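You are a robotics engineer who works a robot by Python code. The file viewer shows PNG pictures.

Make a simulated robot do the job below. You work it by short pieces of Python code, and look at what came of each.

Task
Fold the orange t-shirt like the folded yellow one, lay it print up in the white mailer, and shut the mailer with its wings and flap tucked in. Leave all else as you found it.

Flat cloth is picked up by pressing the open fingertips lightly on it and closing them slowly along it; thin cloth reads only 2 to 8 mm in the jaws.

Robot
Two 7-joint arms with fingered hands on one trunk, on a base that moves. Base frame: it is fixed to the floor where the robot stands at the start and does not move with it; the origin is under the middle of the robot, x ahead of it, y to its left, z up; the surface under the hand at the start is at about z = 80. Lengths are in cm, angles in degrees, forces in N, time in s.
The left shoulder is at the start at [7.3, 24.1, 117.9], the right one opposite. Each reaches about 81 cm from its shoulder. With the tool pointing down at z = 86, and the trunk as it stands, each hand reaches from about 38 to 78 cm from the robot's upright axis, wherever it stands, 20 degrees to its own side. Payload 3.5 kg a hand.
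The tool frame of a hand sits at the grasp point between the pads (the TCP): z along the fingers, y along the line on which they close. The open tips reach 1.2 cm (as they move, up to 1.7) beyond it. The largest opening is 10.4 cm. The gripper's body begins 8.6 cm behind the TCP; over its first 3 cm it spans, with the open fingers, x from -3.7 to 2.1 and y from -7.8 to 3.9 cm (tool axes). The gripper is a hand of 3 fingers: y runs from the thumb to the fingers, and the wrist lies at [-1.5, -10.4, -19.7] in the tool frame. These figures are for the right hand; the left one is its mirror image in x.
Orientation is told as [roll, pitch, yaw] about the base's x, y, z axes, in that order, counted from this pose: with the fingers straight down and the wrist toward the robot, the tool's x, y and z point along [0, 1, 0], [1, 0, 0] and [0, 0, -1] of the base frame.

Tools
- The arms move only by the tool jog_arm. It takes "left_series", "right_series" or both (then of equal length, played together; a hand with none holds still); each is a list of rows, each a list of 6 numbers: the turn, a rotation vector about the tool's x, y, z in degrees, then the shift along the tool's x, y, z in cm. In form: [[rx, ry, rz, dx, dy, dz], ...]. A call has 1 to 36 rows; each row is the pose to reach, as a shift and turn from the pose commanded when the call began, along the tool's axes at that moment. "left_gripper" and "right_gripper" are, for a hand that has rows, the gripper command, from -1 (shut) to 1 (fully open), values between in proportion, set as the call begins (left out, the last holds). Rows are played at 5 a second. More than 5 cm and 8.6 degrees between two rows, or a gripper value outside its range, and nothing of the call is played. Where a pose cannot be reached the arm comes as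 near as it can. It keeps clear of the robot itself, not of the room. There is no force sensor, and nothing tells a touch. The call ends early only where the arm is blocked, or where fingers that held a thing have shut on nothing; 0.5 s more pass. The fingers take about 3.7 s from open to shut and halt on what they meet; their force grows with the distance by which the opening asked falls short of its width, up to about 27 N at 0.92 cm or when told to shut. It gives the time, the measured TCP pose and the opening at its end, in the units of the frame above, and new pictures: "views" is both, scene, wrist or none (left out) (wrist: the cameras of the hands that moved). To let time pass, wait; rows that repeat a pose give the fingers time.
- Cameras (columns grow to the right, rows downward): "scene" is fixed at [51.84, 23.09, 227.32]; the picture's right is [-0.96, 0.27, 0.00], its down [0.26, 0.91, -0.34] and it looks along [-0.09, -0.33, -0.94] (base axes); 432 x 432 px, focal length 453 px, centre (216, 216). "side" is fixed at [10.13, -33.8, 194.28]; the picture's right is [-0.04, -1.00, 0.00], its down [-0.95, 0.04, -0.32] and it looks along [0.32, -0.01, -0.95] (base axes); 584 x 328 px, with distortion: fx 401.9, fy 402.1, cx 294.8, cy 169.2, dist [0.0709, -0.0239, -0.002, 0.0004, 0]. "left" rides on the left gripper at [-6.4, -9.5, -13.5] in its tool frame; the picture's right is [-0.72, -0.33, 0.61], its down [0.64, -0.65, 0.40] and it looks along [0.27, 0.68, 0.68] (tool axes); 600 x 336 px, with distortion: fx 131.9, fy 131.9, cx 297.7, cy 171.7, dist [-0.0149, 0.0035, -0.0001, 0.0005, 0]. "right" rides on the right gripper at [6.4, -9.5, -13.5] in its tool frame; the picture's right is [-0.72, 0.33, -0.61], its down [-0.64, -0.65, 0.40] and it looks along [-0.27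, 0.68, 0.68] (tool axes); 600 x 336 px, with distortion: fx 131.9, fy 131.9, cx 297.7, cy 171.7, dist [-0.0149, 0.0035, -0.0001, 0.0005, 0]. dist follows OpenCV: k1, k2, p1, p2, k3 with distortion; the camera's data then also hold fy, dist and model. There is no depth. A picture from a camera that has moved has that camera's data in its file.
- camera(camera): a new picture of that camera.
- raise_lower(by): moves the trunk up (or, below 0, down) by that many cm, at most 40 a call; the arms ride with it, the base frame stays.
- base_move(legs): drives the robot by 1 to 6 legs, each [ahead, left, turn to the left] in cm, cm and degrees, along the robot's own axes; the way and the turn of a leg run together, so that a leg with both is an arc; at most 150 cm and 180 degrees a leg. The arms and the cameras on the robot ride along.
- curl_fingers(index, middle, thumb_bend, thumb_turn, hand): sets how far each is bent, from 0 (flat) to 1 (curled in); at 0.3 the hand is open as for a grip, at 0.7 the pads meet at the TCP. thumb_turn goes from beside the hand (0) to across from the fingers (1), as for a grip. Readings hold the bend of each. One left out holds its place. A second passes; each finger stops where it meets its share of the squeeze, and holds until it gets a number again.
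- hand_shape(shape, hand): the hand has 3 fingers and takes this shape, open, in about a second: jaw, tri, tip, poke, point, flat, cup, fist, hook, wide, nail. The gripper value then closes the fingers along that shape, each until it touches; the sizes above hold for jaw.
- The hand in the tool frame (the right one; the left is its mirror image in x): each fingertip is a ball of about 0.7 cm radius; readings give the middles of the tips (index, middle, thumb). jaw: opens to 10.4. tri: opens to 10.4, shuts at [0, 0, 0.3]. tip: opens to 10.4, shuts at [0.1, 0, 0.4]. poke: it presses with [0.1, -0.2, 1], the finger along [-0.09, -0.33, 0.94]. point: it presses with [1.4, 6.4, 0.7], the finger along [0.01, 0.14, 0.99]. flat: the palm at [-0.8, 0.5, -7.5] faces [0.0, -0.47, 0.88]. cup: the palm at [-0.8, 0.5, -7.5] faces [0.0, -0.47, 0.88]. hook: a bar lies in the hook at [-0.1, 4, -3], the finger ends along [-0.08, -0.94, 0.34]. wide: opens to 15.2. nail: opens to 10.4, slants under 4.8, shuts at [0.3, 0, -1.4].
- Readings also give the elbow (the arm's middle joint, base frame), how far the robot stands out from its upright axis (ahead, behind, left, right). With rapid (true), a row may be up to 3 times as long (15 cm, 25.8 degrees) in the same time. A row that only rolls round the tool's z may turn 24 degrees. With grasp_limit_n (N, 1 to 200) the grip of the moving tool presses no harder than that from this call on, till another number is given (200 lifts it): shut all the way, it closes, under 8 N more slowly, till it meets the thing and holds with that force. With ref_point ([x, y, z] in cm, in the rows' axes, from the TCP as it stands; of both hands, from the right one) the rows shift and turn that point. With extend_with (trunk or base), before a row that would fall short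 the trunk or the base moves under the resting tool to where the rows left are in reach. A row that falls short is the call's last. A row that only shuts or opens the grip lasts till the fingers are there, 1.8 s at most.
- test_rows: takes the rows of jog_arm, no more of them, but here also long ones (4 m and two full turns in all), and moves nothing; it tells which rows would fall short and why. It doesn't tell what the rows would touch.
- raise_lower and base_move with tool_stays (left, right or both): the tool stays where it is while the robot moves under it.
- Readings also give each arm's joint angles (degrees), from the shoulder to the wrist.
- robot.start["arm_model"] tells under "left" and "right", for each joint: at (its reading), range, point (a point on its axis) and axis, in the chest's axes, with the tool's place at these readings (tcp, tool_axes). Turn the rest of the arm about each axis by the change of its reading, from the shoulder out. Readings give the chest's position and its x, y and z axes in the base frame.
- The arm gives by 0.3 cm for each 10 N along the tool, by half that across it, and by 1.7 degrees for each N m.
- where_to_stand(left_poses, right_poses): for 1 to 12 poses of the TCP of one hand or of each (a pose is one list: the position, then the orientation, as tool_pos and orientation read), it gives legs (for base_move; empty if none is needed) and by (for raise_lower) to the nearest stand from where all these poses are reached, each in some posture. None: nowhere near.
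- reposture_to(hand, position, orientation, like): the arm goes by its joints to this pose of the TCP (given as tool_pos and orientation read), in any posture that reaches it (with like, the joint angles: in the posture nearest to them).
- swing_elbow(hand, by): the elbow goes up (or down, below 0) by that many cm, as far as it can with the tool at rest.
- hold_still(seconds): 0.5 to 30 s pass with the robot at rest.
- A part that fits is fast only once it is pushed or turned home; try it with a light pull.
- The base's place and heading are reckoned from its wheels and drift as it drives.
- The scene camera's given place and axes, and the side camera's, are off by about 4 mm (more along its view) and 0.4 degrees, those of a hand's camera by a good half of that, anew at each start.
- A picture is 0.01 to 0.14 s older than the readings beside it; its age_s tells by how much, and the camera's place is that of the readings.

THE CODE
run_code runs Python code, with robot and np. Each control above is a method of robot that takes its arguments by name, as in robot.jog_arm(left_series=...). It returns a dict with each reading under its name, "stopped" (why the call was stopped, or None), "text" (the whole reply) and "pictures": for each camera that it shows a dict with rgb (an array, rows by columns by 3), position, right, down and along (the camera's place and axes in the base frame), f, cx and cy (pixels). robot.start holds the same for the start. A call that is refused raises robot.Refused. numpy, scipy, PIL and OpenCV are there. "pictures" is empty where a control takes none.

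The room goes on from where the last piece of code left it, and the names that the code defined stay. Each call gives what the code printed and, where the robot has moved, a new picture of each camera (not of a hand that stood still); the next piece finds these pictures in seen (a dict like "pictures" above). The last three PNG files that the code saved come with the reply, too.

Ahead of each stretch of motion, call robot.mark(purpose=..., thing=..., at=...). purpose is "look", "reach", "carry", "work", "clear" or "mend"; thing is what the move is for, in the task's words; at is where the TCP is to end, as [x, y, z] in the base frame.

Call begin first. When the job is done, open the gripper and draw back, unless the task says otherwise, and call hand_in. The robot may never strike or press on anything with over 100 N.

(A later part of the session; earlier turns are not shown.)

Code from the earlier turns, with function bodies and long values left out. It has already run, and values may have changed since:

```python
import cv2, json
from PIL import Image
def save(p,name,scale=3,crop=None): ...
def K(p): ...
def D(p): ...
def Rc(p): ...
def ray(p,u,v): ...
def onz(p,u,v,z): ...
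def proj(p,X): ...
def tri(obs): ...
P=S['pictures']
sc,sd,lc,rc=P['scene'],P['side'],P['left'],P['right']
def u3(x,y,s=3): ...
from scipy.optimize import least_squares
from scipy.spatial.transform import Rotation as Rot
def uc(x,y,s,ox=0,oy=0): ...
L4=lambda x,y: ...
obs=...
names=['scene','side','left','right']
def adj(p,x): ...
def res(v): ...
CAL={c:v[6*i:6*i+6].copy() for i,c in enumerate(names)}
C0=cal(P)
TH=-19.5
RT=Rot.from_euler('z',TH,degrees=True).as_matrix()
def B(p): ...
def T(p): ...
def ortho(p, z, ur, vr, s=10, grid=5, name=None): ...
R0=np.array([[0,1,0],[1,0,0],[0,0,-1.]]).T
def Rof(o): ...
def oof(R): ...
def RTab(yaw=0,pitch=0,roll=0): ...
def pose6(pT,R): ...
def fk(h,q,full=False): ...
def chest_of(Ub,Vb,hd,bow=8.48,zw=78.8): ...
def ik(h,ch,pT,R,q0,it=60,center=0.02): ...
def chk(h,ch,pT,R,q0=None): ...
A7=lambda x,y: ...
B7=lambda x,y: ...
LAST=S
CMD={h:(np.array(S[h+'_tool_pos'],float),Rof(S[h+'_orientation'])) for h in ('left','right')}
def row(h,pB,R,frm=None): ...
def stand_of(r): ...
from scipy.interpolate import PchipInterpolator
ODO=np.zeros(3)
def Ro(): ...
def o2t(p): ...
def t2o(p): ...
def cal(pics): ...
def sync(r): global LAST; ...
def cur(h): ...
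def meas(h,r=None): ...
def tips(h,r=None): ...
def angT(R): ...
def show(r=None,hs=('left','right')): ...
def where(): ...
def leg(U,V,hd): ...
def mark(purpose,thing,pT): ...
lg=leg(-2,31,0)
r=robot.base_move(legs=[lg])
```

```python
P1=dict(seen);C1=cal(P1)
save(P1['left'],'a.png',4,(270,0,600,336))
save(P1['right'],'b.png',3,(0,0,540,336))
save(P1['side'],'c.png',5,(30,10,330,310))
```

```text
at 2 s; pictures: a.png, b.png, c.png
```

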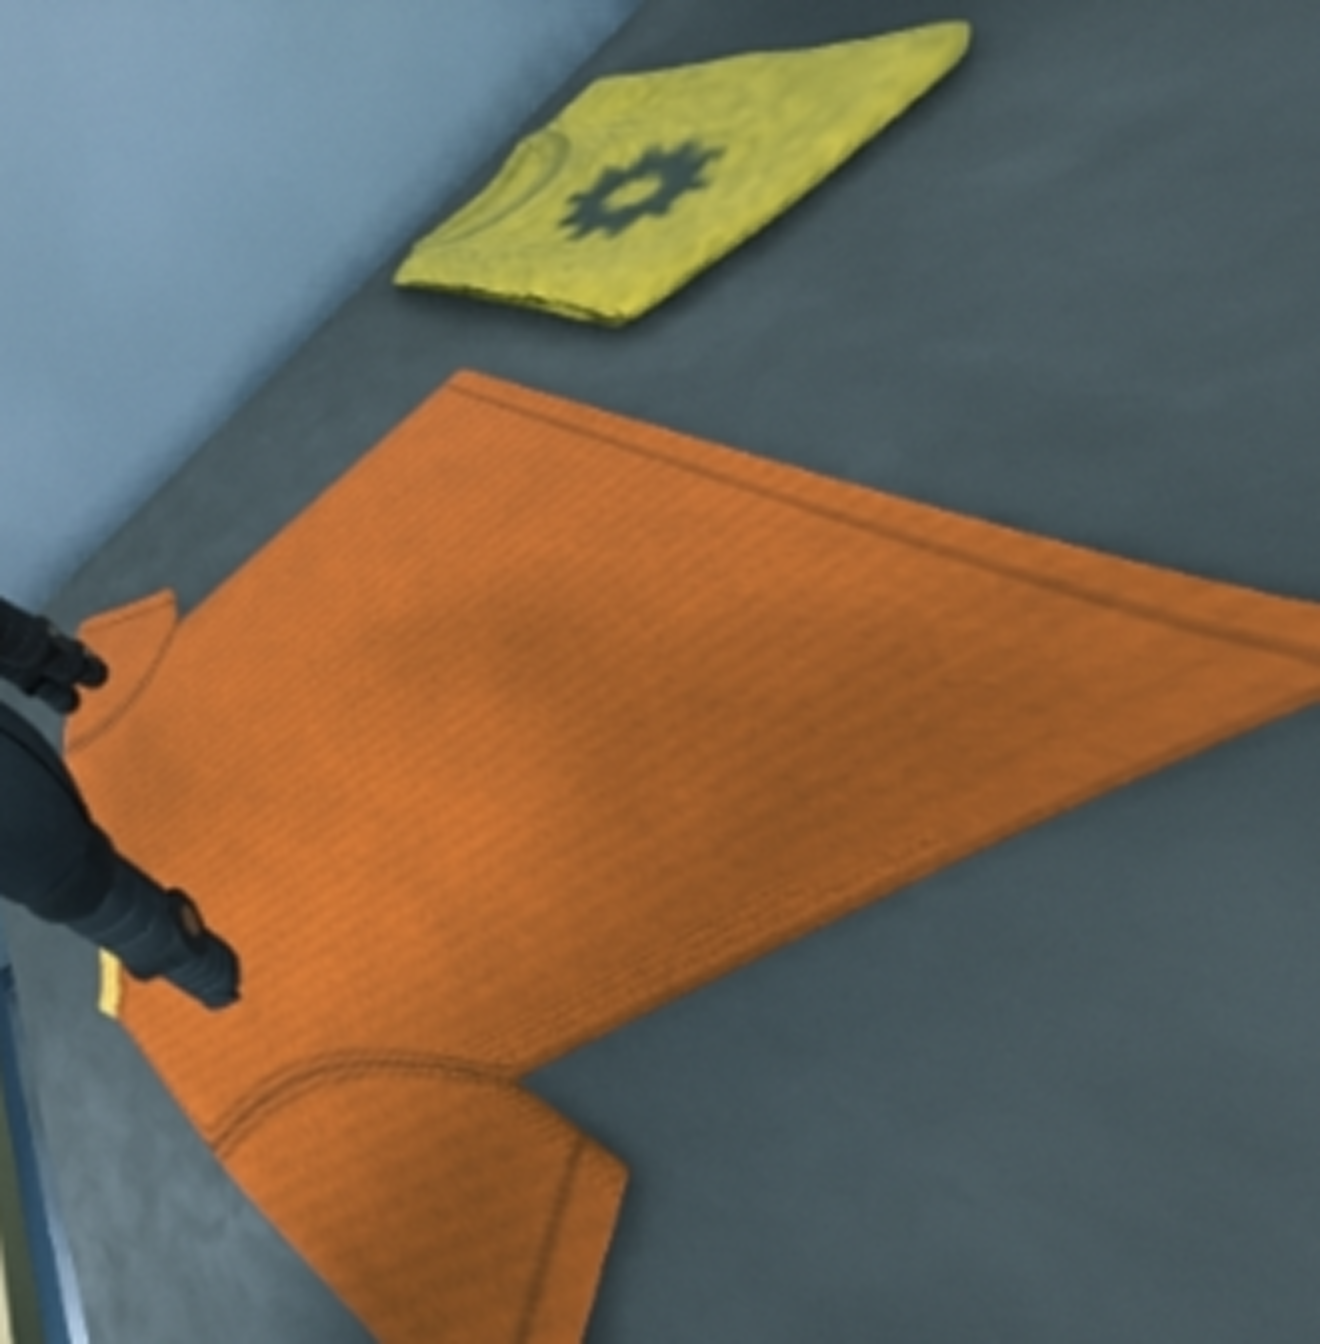

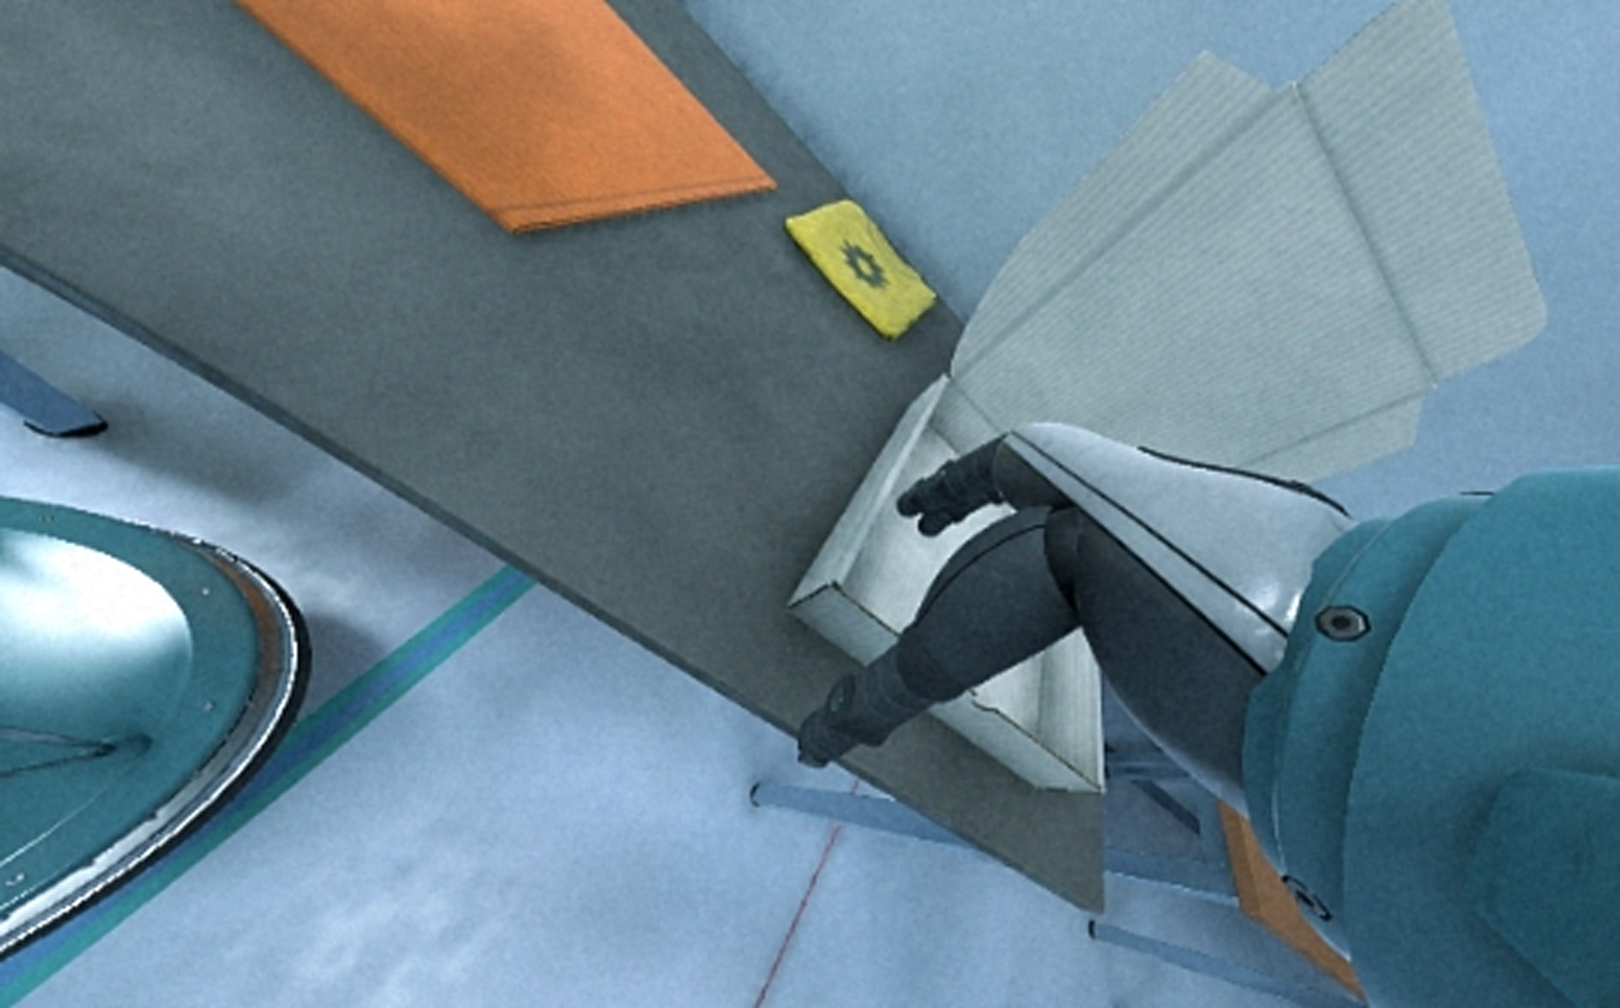

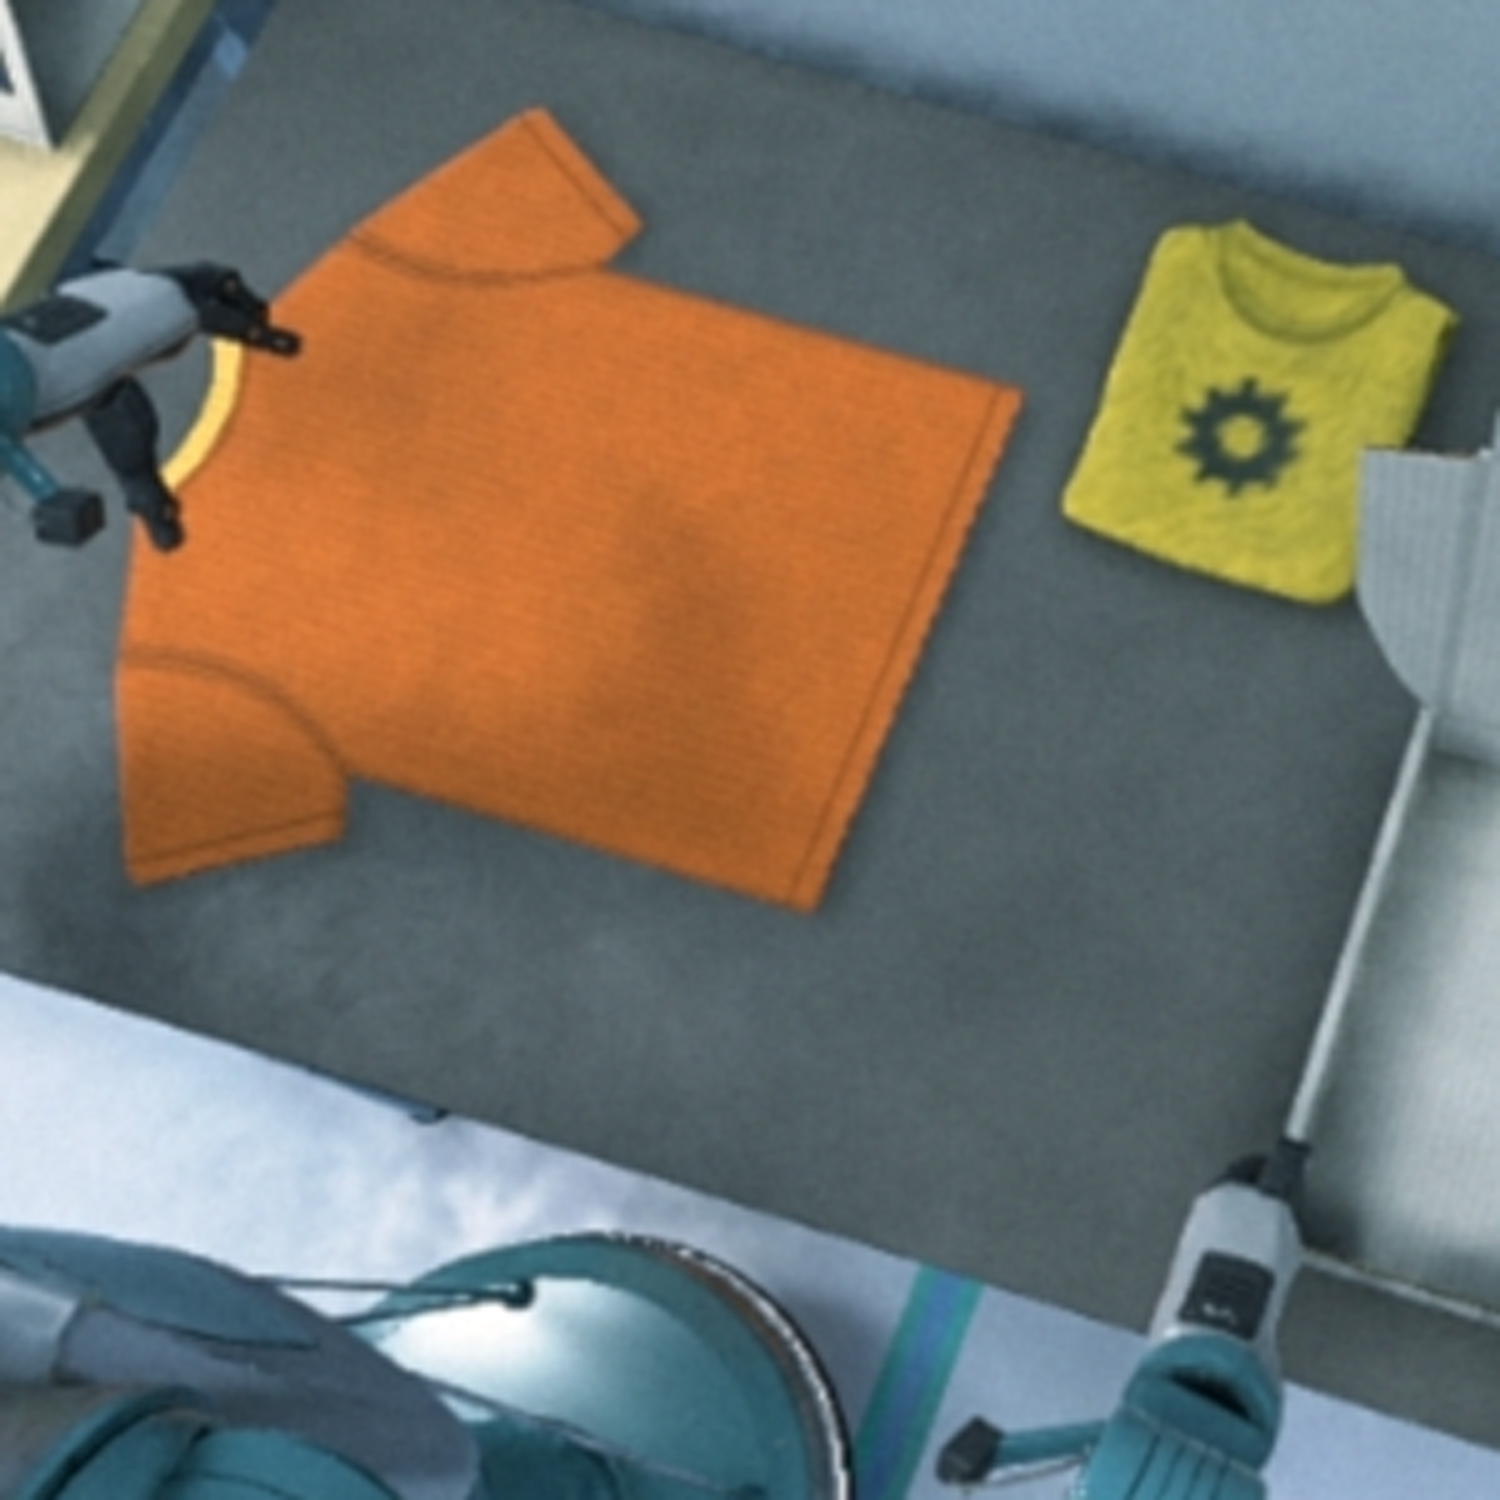

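```python
L1=lambda x,y: uc(x,y,4,270,0); S5=lambda x,y: uc(x,y,5,30,10)
OB={k:([(0,c,uv) for c,uv in o.items()],t) for k,(o,t) in obs.items()}
def add(k,st,c,uv,t=None):
    OB.setdefault(k,([],t))[0].append((st,c,uv))
add('hemfar',1,'left',L1(463,368));add('hemfar',1,'right',u3(777,186));add('hemnear',1,'right',u3(511,230))
add('fsl',1,'left',L1(171,588));add('nsl',1,'left',L1(629,1170));add('gear',1,'left',L1(640,191));add('gear',1,'right',u3(863,266))
add('npit',1,'left',L1(524,1079),'s');add('npit',1,'side',S5(347,772))
add('nsh',1,'left',L1(213,1148),'s');add('nsh',1,'side',S5(117,662))
add('fpit',1,'left',L1(178,622),'s');add('fpit',1,'side',S5(605,268))
add('bfl',1,'right',u3(833,582));add('bbl',1,'right',u3(947,375))
add('tnr',1,'right',u3(1103,914),'t');add('tnr',1,'scene',(275.5,102.3))
add('wingL',1,'right',u3(1204,50));add('wingL',0,'side',A7(228,173));add('wingL',0,'scene',B7(117,875))
add('wingR',1,'right',u3(1415,445));add('wingR',0,'side',A7(1443,503));add('wingR',0,'scene',B7(219,97))
add('lidL',1,'right',u3(1293,82));add('lidL',0,'side',A7(395,174))
add('lidR',1,'right',u3(1437,386));add('lidR',0,'side',A7(1297,413));add('lidR',0,'right',u3(1428,333,2.5))
add('bfr',1,'right',u3(1102,792));add('bfr',1,'side',(392.5,293));add('bfr',1,'scene',(260.5,117.3))
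PP={0:P,1:P1}
def odoapply(q,o):
    q=dict(q);Rz=Rot.from_euler('z',o[2],degrees=True).as_matrix()
    q['position']=Rz@q['position']+np.array([o[0],o[1],0])
    for k in('right','down','along'):q[k]=Rz@q[k]
    return q
def bundle():
    keys=list(OB);ns=max(PP)
    X0=np.concatenate([tri([(PP[s][c],*uv) for s,c,uv in OB[k][0]])[0] for k in keys])
    def res(v,verbose=False):
        r=[];cams={}
        od={0:np.zeros(3)}
        for s in range(1,ns+1): od[s]=v[25+3*(s-1):28+3*(s-1)];r+=list(od[s]/2)
        for i,c in enumerate(names):
            x=v[6*i:6*i+6]
            for s in PP:
                if c in PP[s]:
                    q=adj(PP[s][c],x);cams[s,c]=odoapply(q,od[s]) if i>1 else q
            r+=list(x/(np.array([.4,.4,.7,.4,.4,.4])*(1 if i<2 else .55)))
        zt=v[24];X=v[25+3*ns:].reshape(-1,3)
        for k,Xk in zip(keys,X):
            es=[]
            for s,c,uv in OB[k][0]:
                e=proj(cams[s,c],Xk)[0]-uv;r+=list(e/0.5);es.append(round(float(np.linalg.norm(e)),1))
            if OB[k][1]=='s': r.append((Xk[2]-zt-v0s)/0.15)
            if OB[k][1]=='t': r.append((Xk[2]-zt)/0.05)
            if verbose: print(k,T(Xk),es)
        r.append((zt-80)/0.7)
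        return np.array(r)
    sol=least_squares(res,np.concatenate([np.zeros(24),[80],np.zeros(3*ns),X0]),loss='soft_l1',f_scale=1.5)
    res(sol.x,True);cov=np.linalg.inv(sol.jac.T@sol.jac)
    print(sol.cost,sol.x[:24].reshape(4,6),'zt',sol.x[24],np.sqrt(cov[24,24]),'odo',sol.x[25:25+3*ns])
    return sol.x,{k:T(x) for k,x in zip(keys,sol.x[25+3*ns:].reshape(-1,3))}
v0s=0.4
v,LM=bundle()
```

```text
hemfar [78.22 10.06 80.26] [1.0, 0.2, 0.5, 0.5, 0.4, 0.3]
hemnear [42.07 10.08 80.15] [0.5, 0.2, 0.6, 0.6, 0.8]
fsl [82.18 37.86 80.32] [0.5, 0.3, 0.7, 0.5]
fst [88.49 48.04 80.26] [0.6, 0.3, 0.6]
nsl [38.08 37.85 80.21] [0.4, 0.6, 0.7, 0.4]
nst [31.88 48.   80.11] [0.4, 0.0, 0.6]
tfr [ 96.94 -61.78  79.82] [0.1, 0.1]
gear [78.67 -4.45 81.32] [0.6, 0.4, 0.1, 0.6, 0.5, 0.4]
bfl [ 31.3  -21.34  86.96] [0.5, 1.2, 0.2, 0.2]
bbl [ 62.64 -21.33  86.58] [1.2, 0.4, 1.0, 0.3]
bbr [ 62.59 -50.97  86.35] [0.0, 0.0]
npit [41.71 39.03 80.36] [0.4, 1.2]
nsh [44.55 55.42 80.2 ] [0.5, 0.8]
fpit [78.57 39.18 80.15] [0.6, 0.5]
tnr [ 25.11 -61.94  79.83] [0.1, 0.1]
wingL [ 62.66 -17.1  114.91] [0.2, 0.3, 0.6]
wingR [ 62.49 -55.06 115.01] [0.3, 0.3, 0.3]
lidL [ 62.67 -22.47 117.51] [0.4, 0.5]
lidR [ 62.7  -49.84 117.57] [0.2, 0.2, 0.1]
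bfr [ 31.24 -50.98  86.43] [0.2, 0.3, 0.7]
35.959960229798334 [[ 0.05  0.11  0.45 -0.33  0.12 -0.13]
 [ 0.31  0.12 -0.22 -0.11  0.35  0.2 ]
 [-0.13 -0.09 -0.11  0.17 -0.14  0.03]
 [-0.08  0.02  0.08  0.08  0.12 -0.18]] zt 79.82531044436949 0.2858947810146537 odo [0.28 0.37 0.75]
at 2 s; pictures: none, as the robot has not moved
```

```python
CAL={c:v[6*i:6*i+6].copy() for i,c in enumerate(names)};ODO=v[25:28].copy();ZT=v[24]
def G(w): return float(np.clip(w/5.2-1,-1,1))
def path(h,wps,n,ease=True,ts=None):
    """wps: list of (pT,R); smooth curve from the commanded pose, n rows"""
    p0,Rs=cur(h);Ps=np.array([p0]+[np.array(w[0],float) for w in wps]);Rl=[Rs]+[w[1] for w in wps]
    rv=np.array([Rot.from_matrix(R@Rs.T).as_rotvec() for R in Rl])
    if ts is None:
        d=np.maximum(np.linalg.norm(np.diff(Ps,axis=0),axis=1),np.degrees(np.linalg.norm(np.diff(rv,axis=0),axis=1))*0.5)+1e-3
        ts=np.concatenate([[0],np.cumsum(d)])/d.sum()
    else: ts=np.concatenate([[0],ts])/ts[-1]
    f=PchipInterpolator(ts,np.hstack([Ps,rv]));s=np.arange(1,n+1)/n
    if ease: s=0.5*s+0.5*(3*s*s-2*s**3)
    return [(y[:3],Rot.from_rotvec(y[3:]).as_matrix()@Rs) for y in f(s)]
def rows_of(h,ps): return [row(h,t2o(B(p)),Ro().T@R) for p,R in ps]
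def test(left=None,right=None):
    kw={h+'_series':rows_of(h,ps) for h,ps in(('left',left),('right',right)) if ps}
    t=robot.test_rows(**kw)['text'];print([l for l in t.split('\n') if 'fingertips' not in l]);return 'every row is in reach' in t
def go(left=None,right=None,lw=None,rw=None,quiet=False,**kw):
    global LAST
    for h,ps,w in(('left',left,lw),('right',right,rw)):
        if ps:
            kw[h+'_series']=rows_of(h,ps)
            if w is not None: kw[h+'_gripper']=G(w)
    r=robot.jog_arm(**kw);LAST=r
    for h,ps in(('left',left),('right',right)):
        if ps:
            CMD[h]=(t2o(B(ps[-1][0])),Ro().T@ps[-1][1])
    if r['stopped']: print('STOPPED',r['text']);
    if not quiet: show(r,[h for h,ps in(('left',left),('right',right)) if ps])
    return r
RL=RTab(-8);RR=RTab(20)
pl=path('left',[([38,46,88],RL),([35.9,46.7,83.2],RL)],15)
pr=path('right',[([41,5,89],RTab(15)),([45.05,12.05,83.2],RR)],15)
if test(pl,pr):
    mark('reach','orange t-shirt',[35.9,46.7,81.5])
    r=go(pl,pr,3.6,3.6)
```

```text
['every row is in reach']
t 5.8 stopped None chest z 118.16
left at [35.83 46.75 83.24] rpy [-0.1  0.1 -7.8] lag [-0.07  0.05  0.04] w 3.69 bend [0.56, 0.57, 0.55, 1.0] elbow [ 20.  77. 103.] q [ 50.  54. -78. 140.  15. -84.  76.]
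    tips tool [[-0.59, 2.53, 0.43], [1.15, 2.54, 0.28], [0.05, -2.38, 0.28]] table [[38.25, 45.82, 82.81], [38.5, 47.54, 82.95], [33.48, 47.12, 82.96]]
right at [45.09 12.05 83.14] rpy [-0.3  0.  20.1] lag [ 0.04 -0.   -0.06] w 3.69 bend [0.57, 0.57, 0.55, 1.0] elbow [15. -9. 94.] q [ 24.  33. -28. 121.  27. -79.  20.]
    tips tool [[0.6, 2.51, 0.39], [-1.05, 2.5, 0.41], [-0.12, -2.57, 0.28]] table [[47.24, 13.47, 82.75], [47.8, 11.92, 82.74], [42.72, 11.05, 82.86]]
at 6 s; pictures: scene, right, left, side
```

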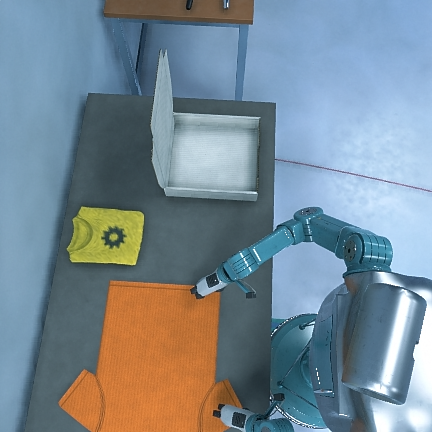

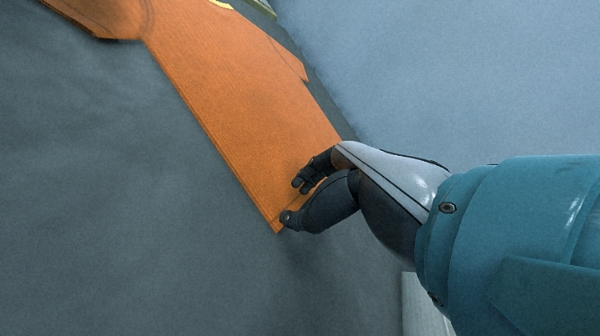

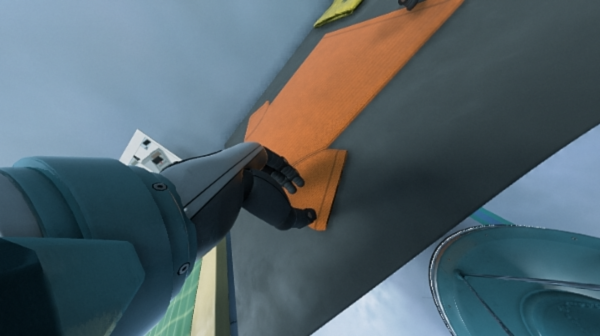

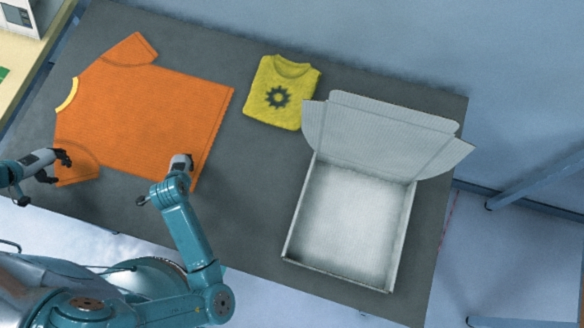

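```python
P2=dict(seen);C2=cal(P2)
def dots(p,X,scale,crop,name,col=(255,0,0),im=None):
    I=p['rgb'][crop[1]:crop[3],crop[0]:crop[2]];I=cv2.resize(np.ascontiguousarray(I),None,fx=scale,fy=scale,interpolation=cv2.INTER_CUBIC)
    if len(X):
        for u,w in proj(p,B(X)): cv2.circle(I,(int((u+.5-crop[0])*scale),int((w+.5-crop[1])*scale)),3,col,-1)
    Image.fromarray(I).save(name)
LMp=[LM[k] for k in('hemnear','nst','nsl','npit','nsh','hemfar','fsl','fst','fpit')]
dots(C2['left'],LMp+list(tips('left')),8,(230,110,380,250),'a.png')
dots(C2['right'],LMp+list(tips('right')),8,(210,130,360,260),'b.png')
```

```text
at 6 s; pictures: a.png, b.png
```

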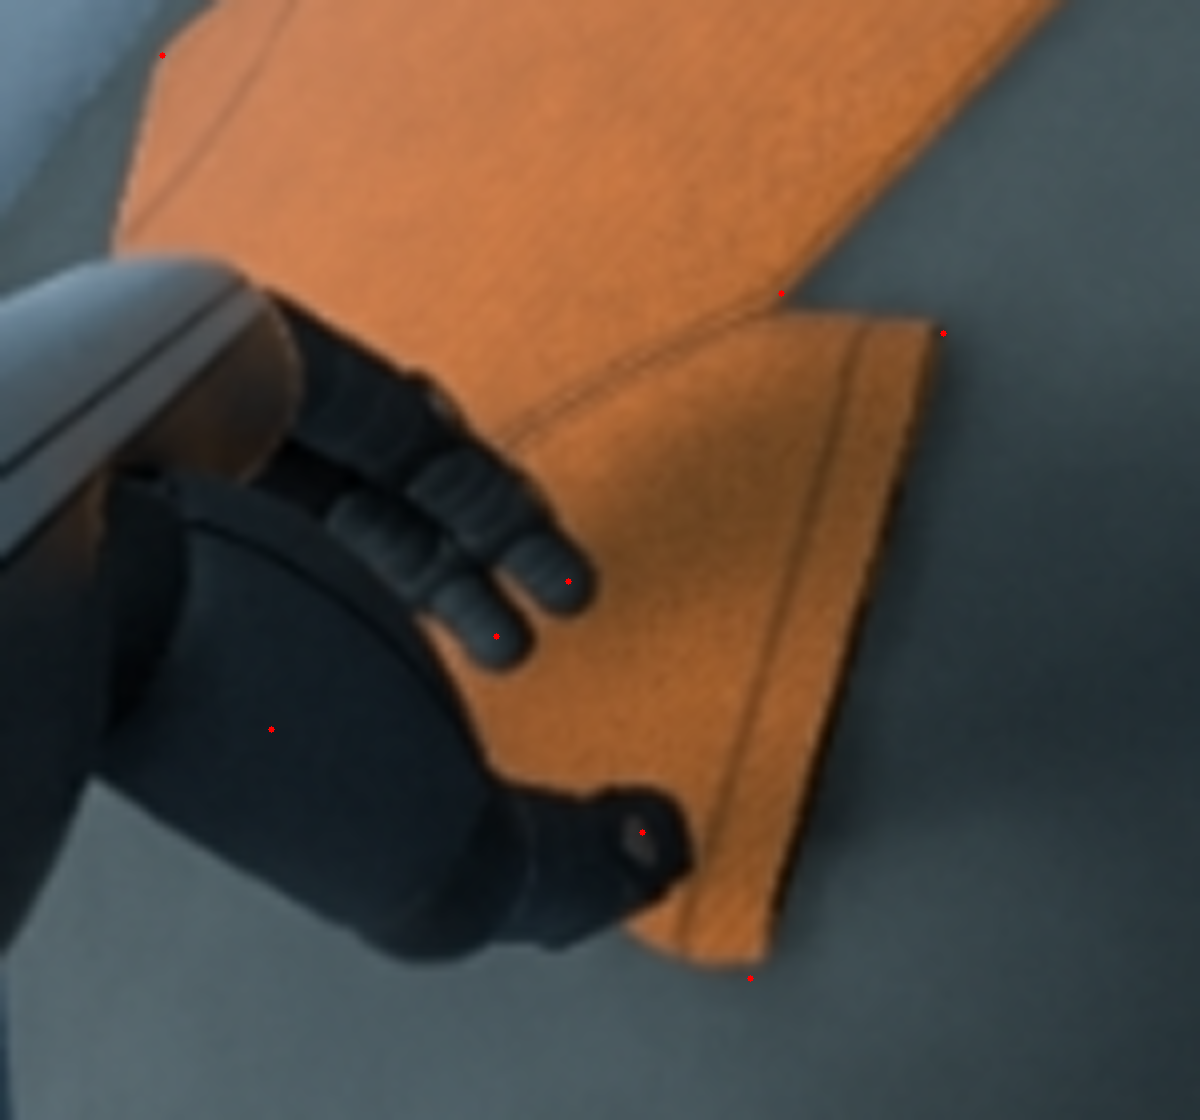

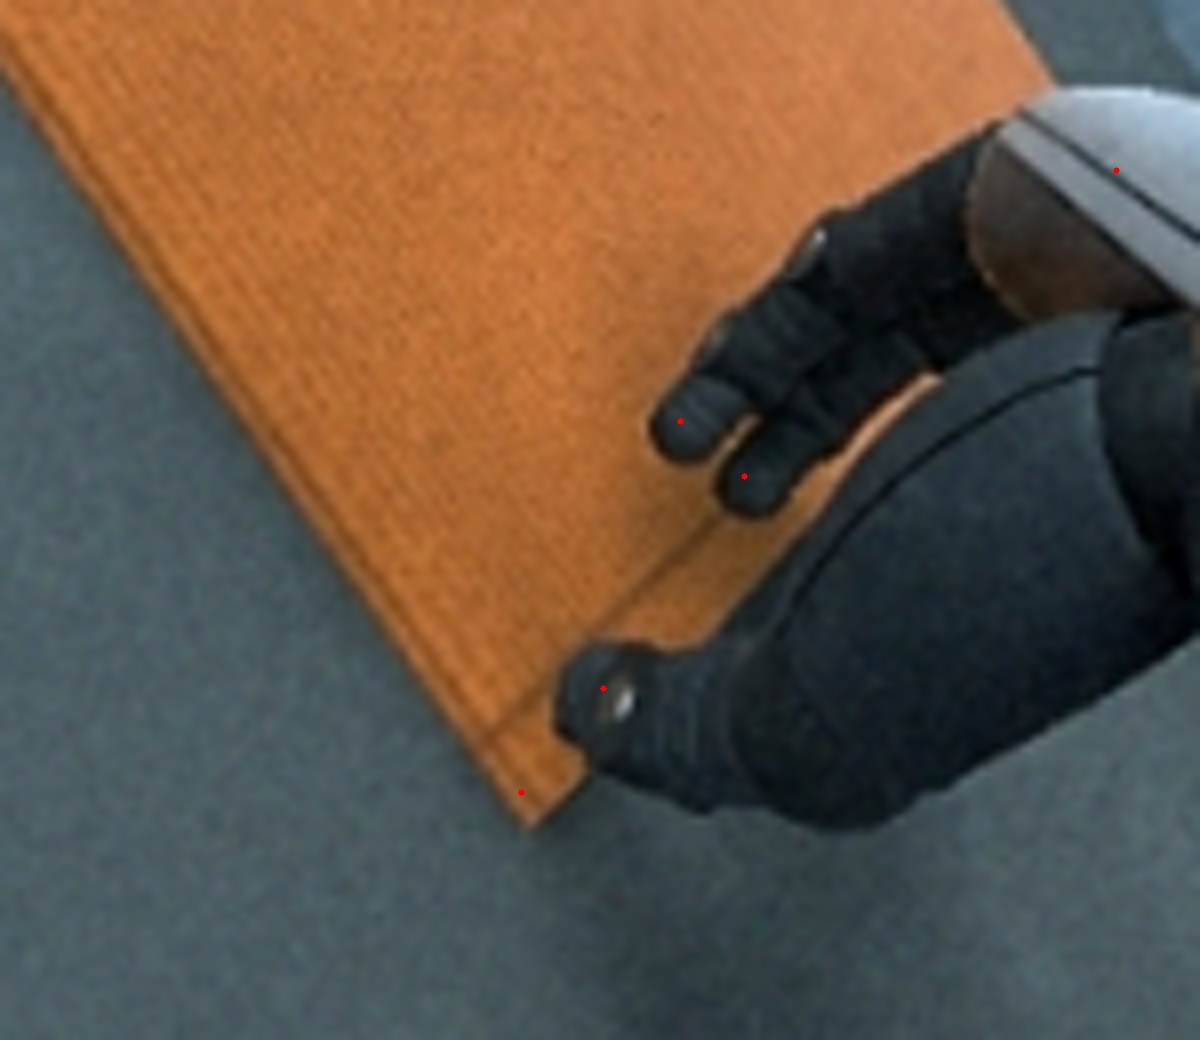

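```python
pl=path('left',[([35.8,46.6,81.15],RL)],4)
pr=path('right',[([45.0,12.15,81.2],RR)],4)
r=go(pl,pr,views='wrist')
def closeups(names=('a.png','b.png'),s=7,src=None):
    src=src or seen
    if 'left' in src: save(src['left'],names[0],s,(220,110,400,270))
    if 'right' in src: save(src['right'],names[1],s,(200,110,380,270))
closeups(src=r['pictures'])
```

```text
t 7.0 stopped None chest z 118.21
left at [35.81 46.62 81.32] rpy [-0.2  0.  -7.8] lag [0.01 0.02 0.17] w 3.69 bend [0.56, 0.57, 0.55, 1.0] elbow [ 20.  77. 103.] q [ 50.  53. -81. 138.  12. -81.  78.]
    tips tool [[-0.59, 2.53, 0.43], [1.08, 2.37, 0.25], [0.05, -2.38, 0.28]] table [[38.23, 45.69, 80.89], [38.3, 47.37, 81.07], [33.46, 47.0, 81.04]]
right at [45.07 12.16 81.36] rpy [-0.3 -0.3 20.1] lag [0.07 0.01 0.16] w 3.69 bend [0.57, 0.57, 0.55, 1.0] elbow [14. -9. 93.] q [ 22.  33. -28. 119.  25. -76.  20.]
    tips tool [[0.6, 2.36, 0.3], [-1.05, 2.5, 0.41], [-0.12, -2.57, 0.28]] table [[47.09, 13.53, 81.07], [47.78, 12.03, 80.97], [42.7, 11.16, 81.07]]
at 7 s; pictures: scene, right, left, side, a.png, b.png
```

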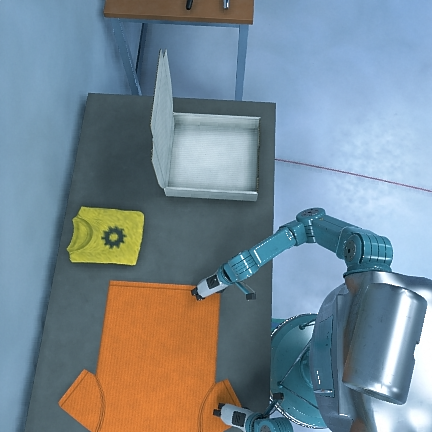

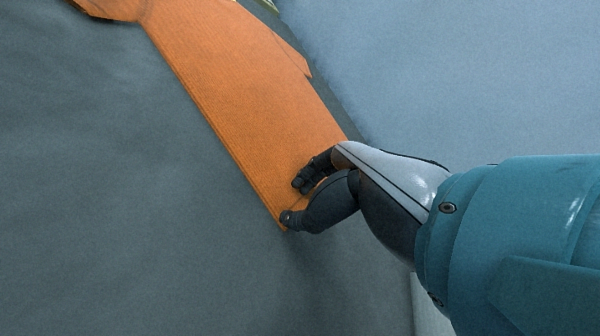

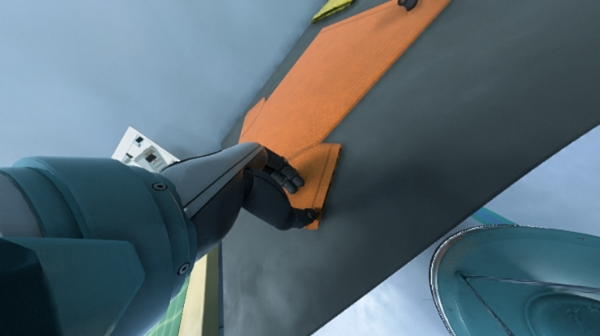

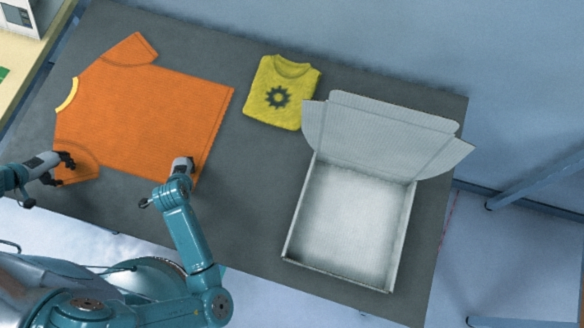

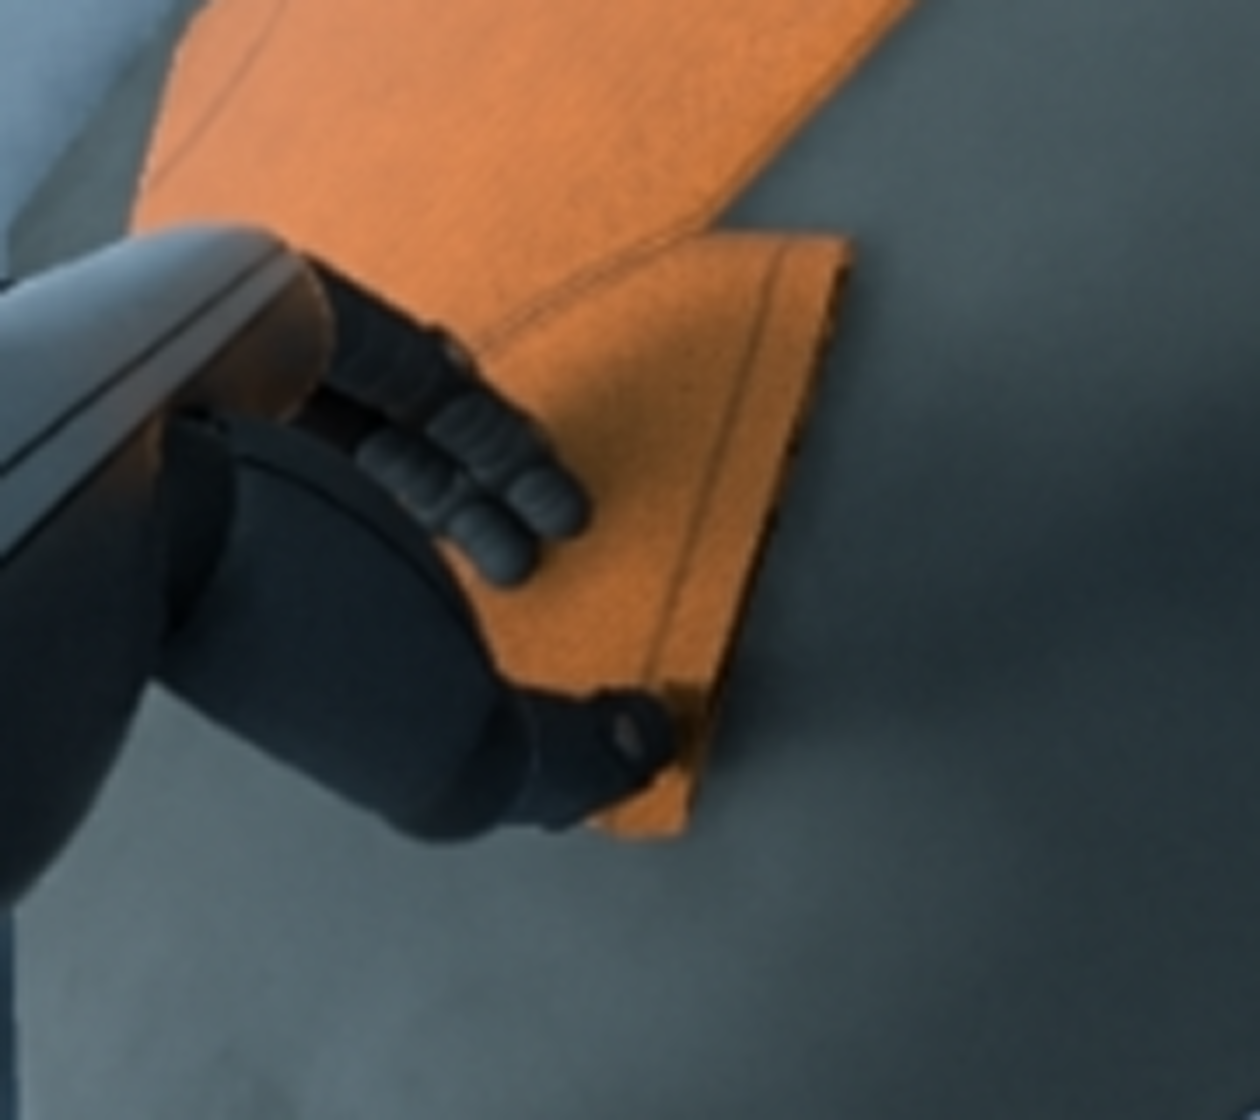

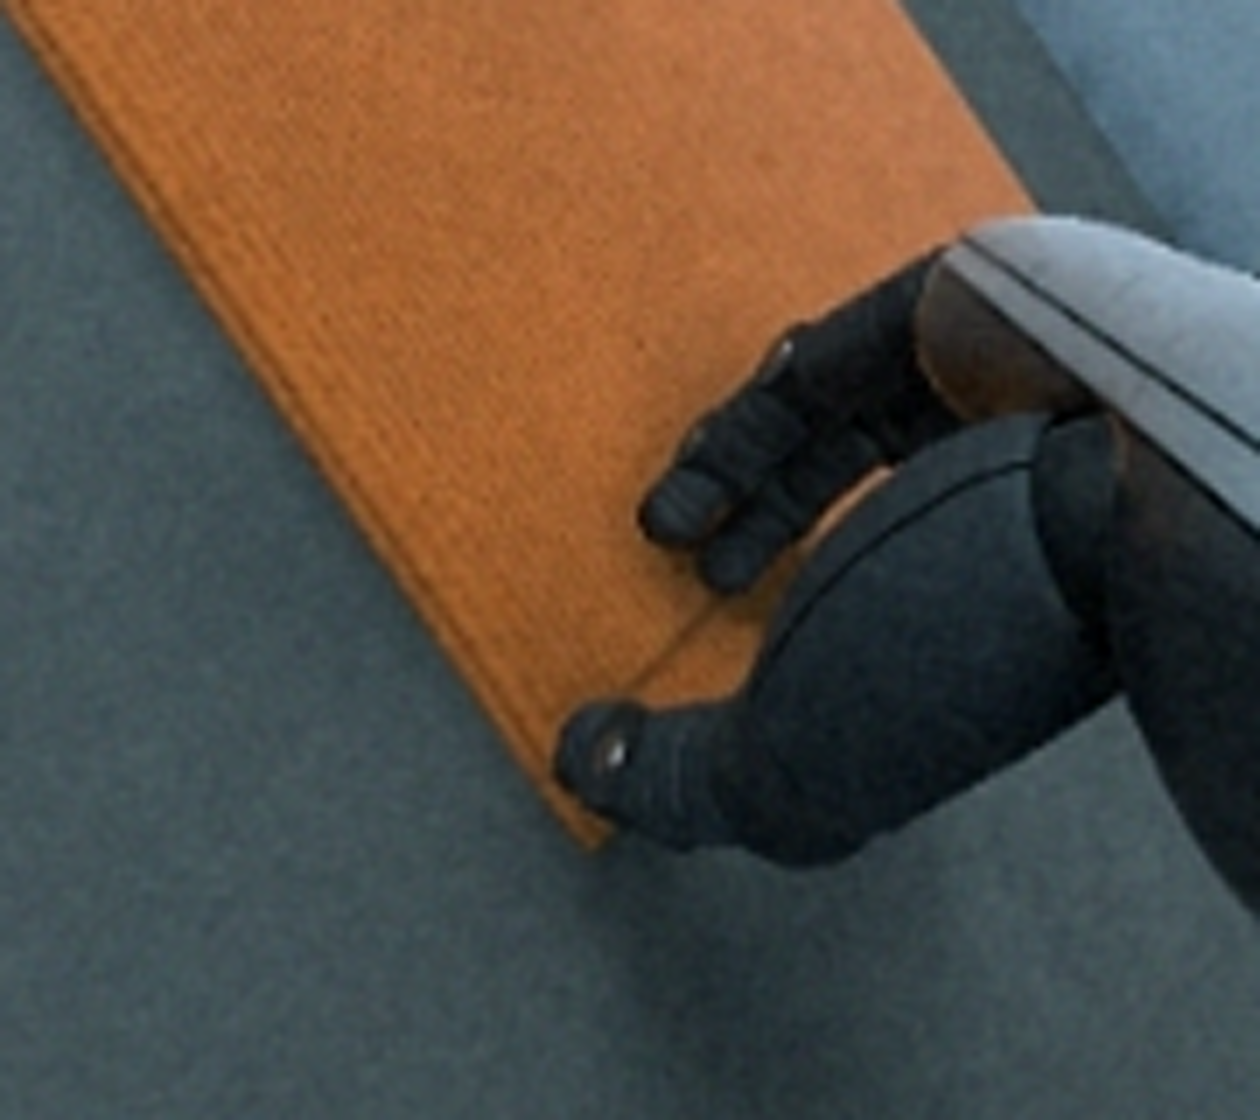

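```python
def shift(h,dy,n,dz=0,hold=0):
    p,R=cur(h);e=p+T(R[:,1])*dy+np.array([0,0,dz]);ps=path(h,[(e,R)],n,ease=False);return ps+[ps[-1]]*hold
r=go(shift('left',1.3,6,0,2),shift('right',1.3,6,0,2),0,0,views='wrist')
closeups(src=r['pictures'])
```

```text
t 9.1 stopped None chest z 118.21
left at [37.14 46.44 81.46] rpy [-0.1 -0.1 -7.8] lag [0.06 0.02 0.31] w 0.0 bend [0.68, 0.71, 0.7, 1.0] elbow [ 21.  77. 103.] q [ 51.  52. -80. 136.  14. -80.  76.]
    tips tool [[-0.57, 0.42, 0.54], [1.16, 0.23, 0.51], [0.08, -0.84, 0.52]] table [[37.48, 45.82, 80.92], [37.53, 47.56, 80.95], [36.32, 46.64, 80.94]]
right at [46.32 12.6  81.47] rpy [-0.3 -0.4 20.1] lag [0.1  0.   0.27] w 0.0 bend [0.68, 0.7, 0.7, 1.0] elbow [15. -8. 93.] q [ 24.  32. -29. 117.  25. -76.  19.]
    tips tool [[0.6, 0.42, 0.47], [-1.07, 0.38, 0.46], [0.03, -1.13, 0.35]] table [[46.51, 13.3, 81.0], [47.04, 11.72, 81.02], [45.25, 12.24, 81.11]]
at 9 s; pictures: scene, right, left, side, a.png, b.png
```

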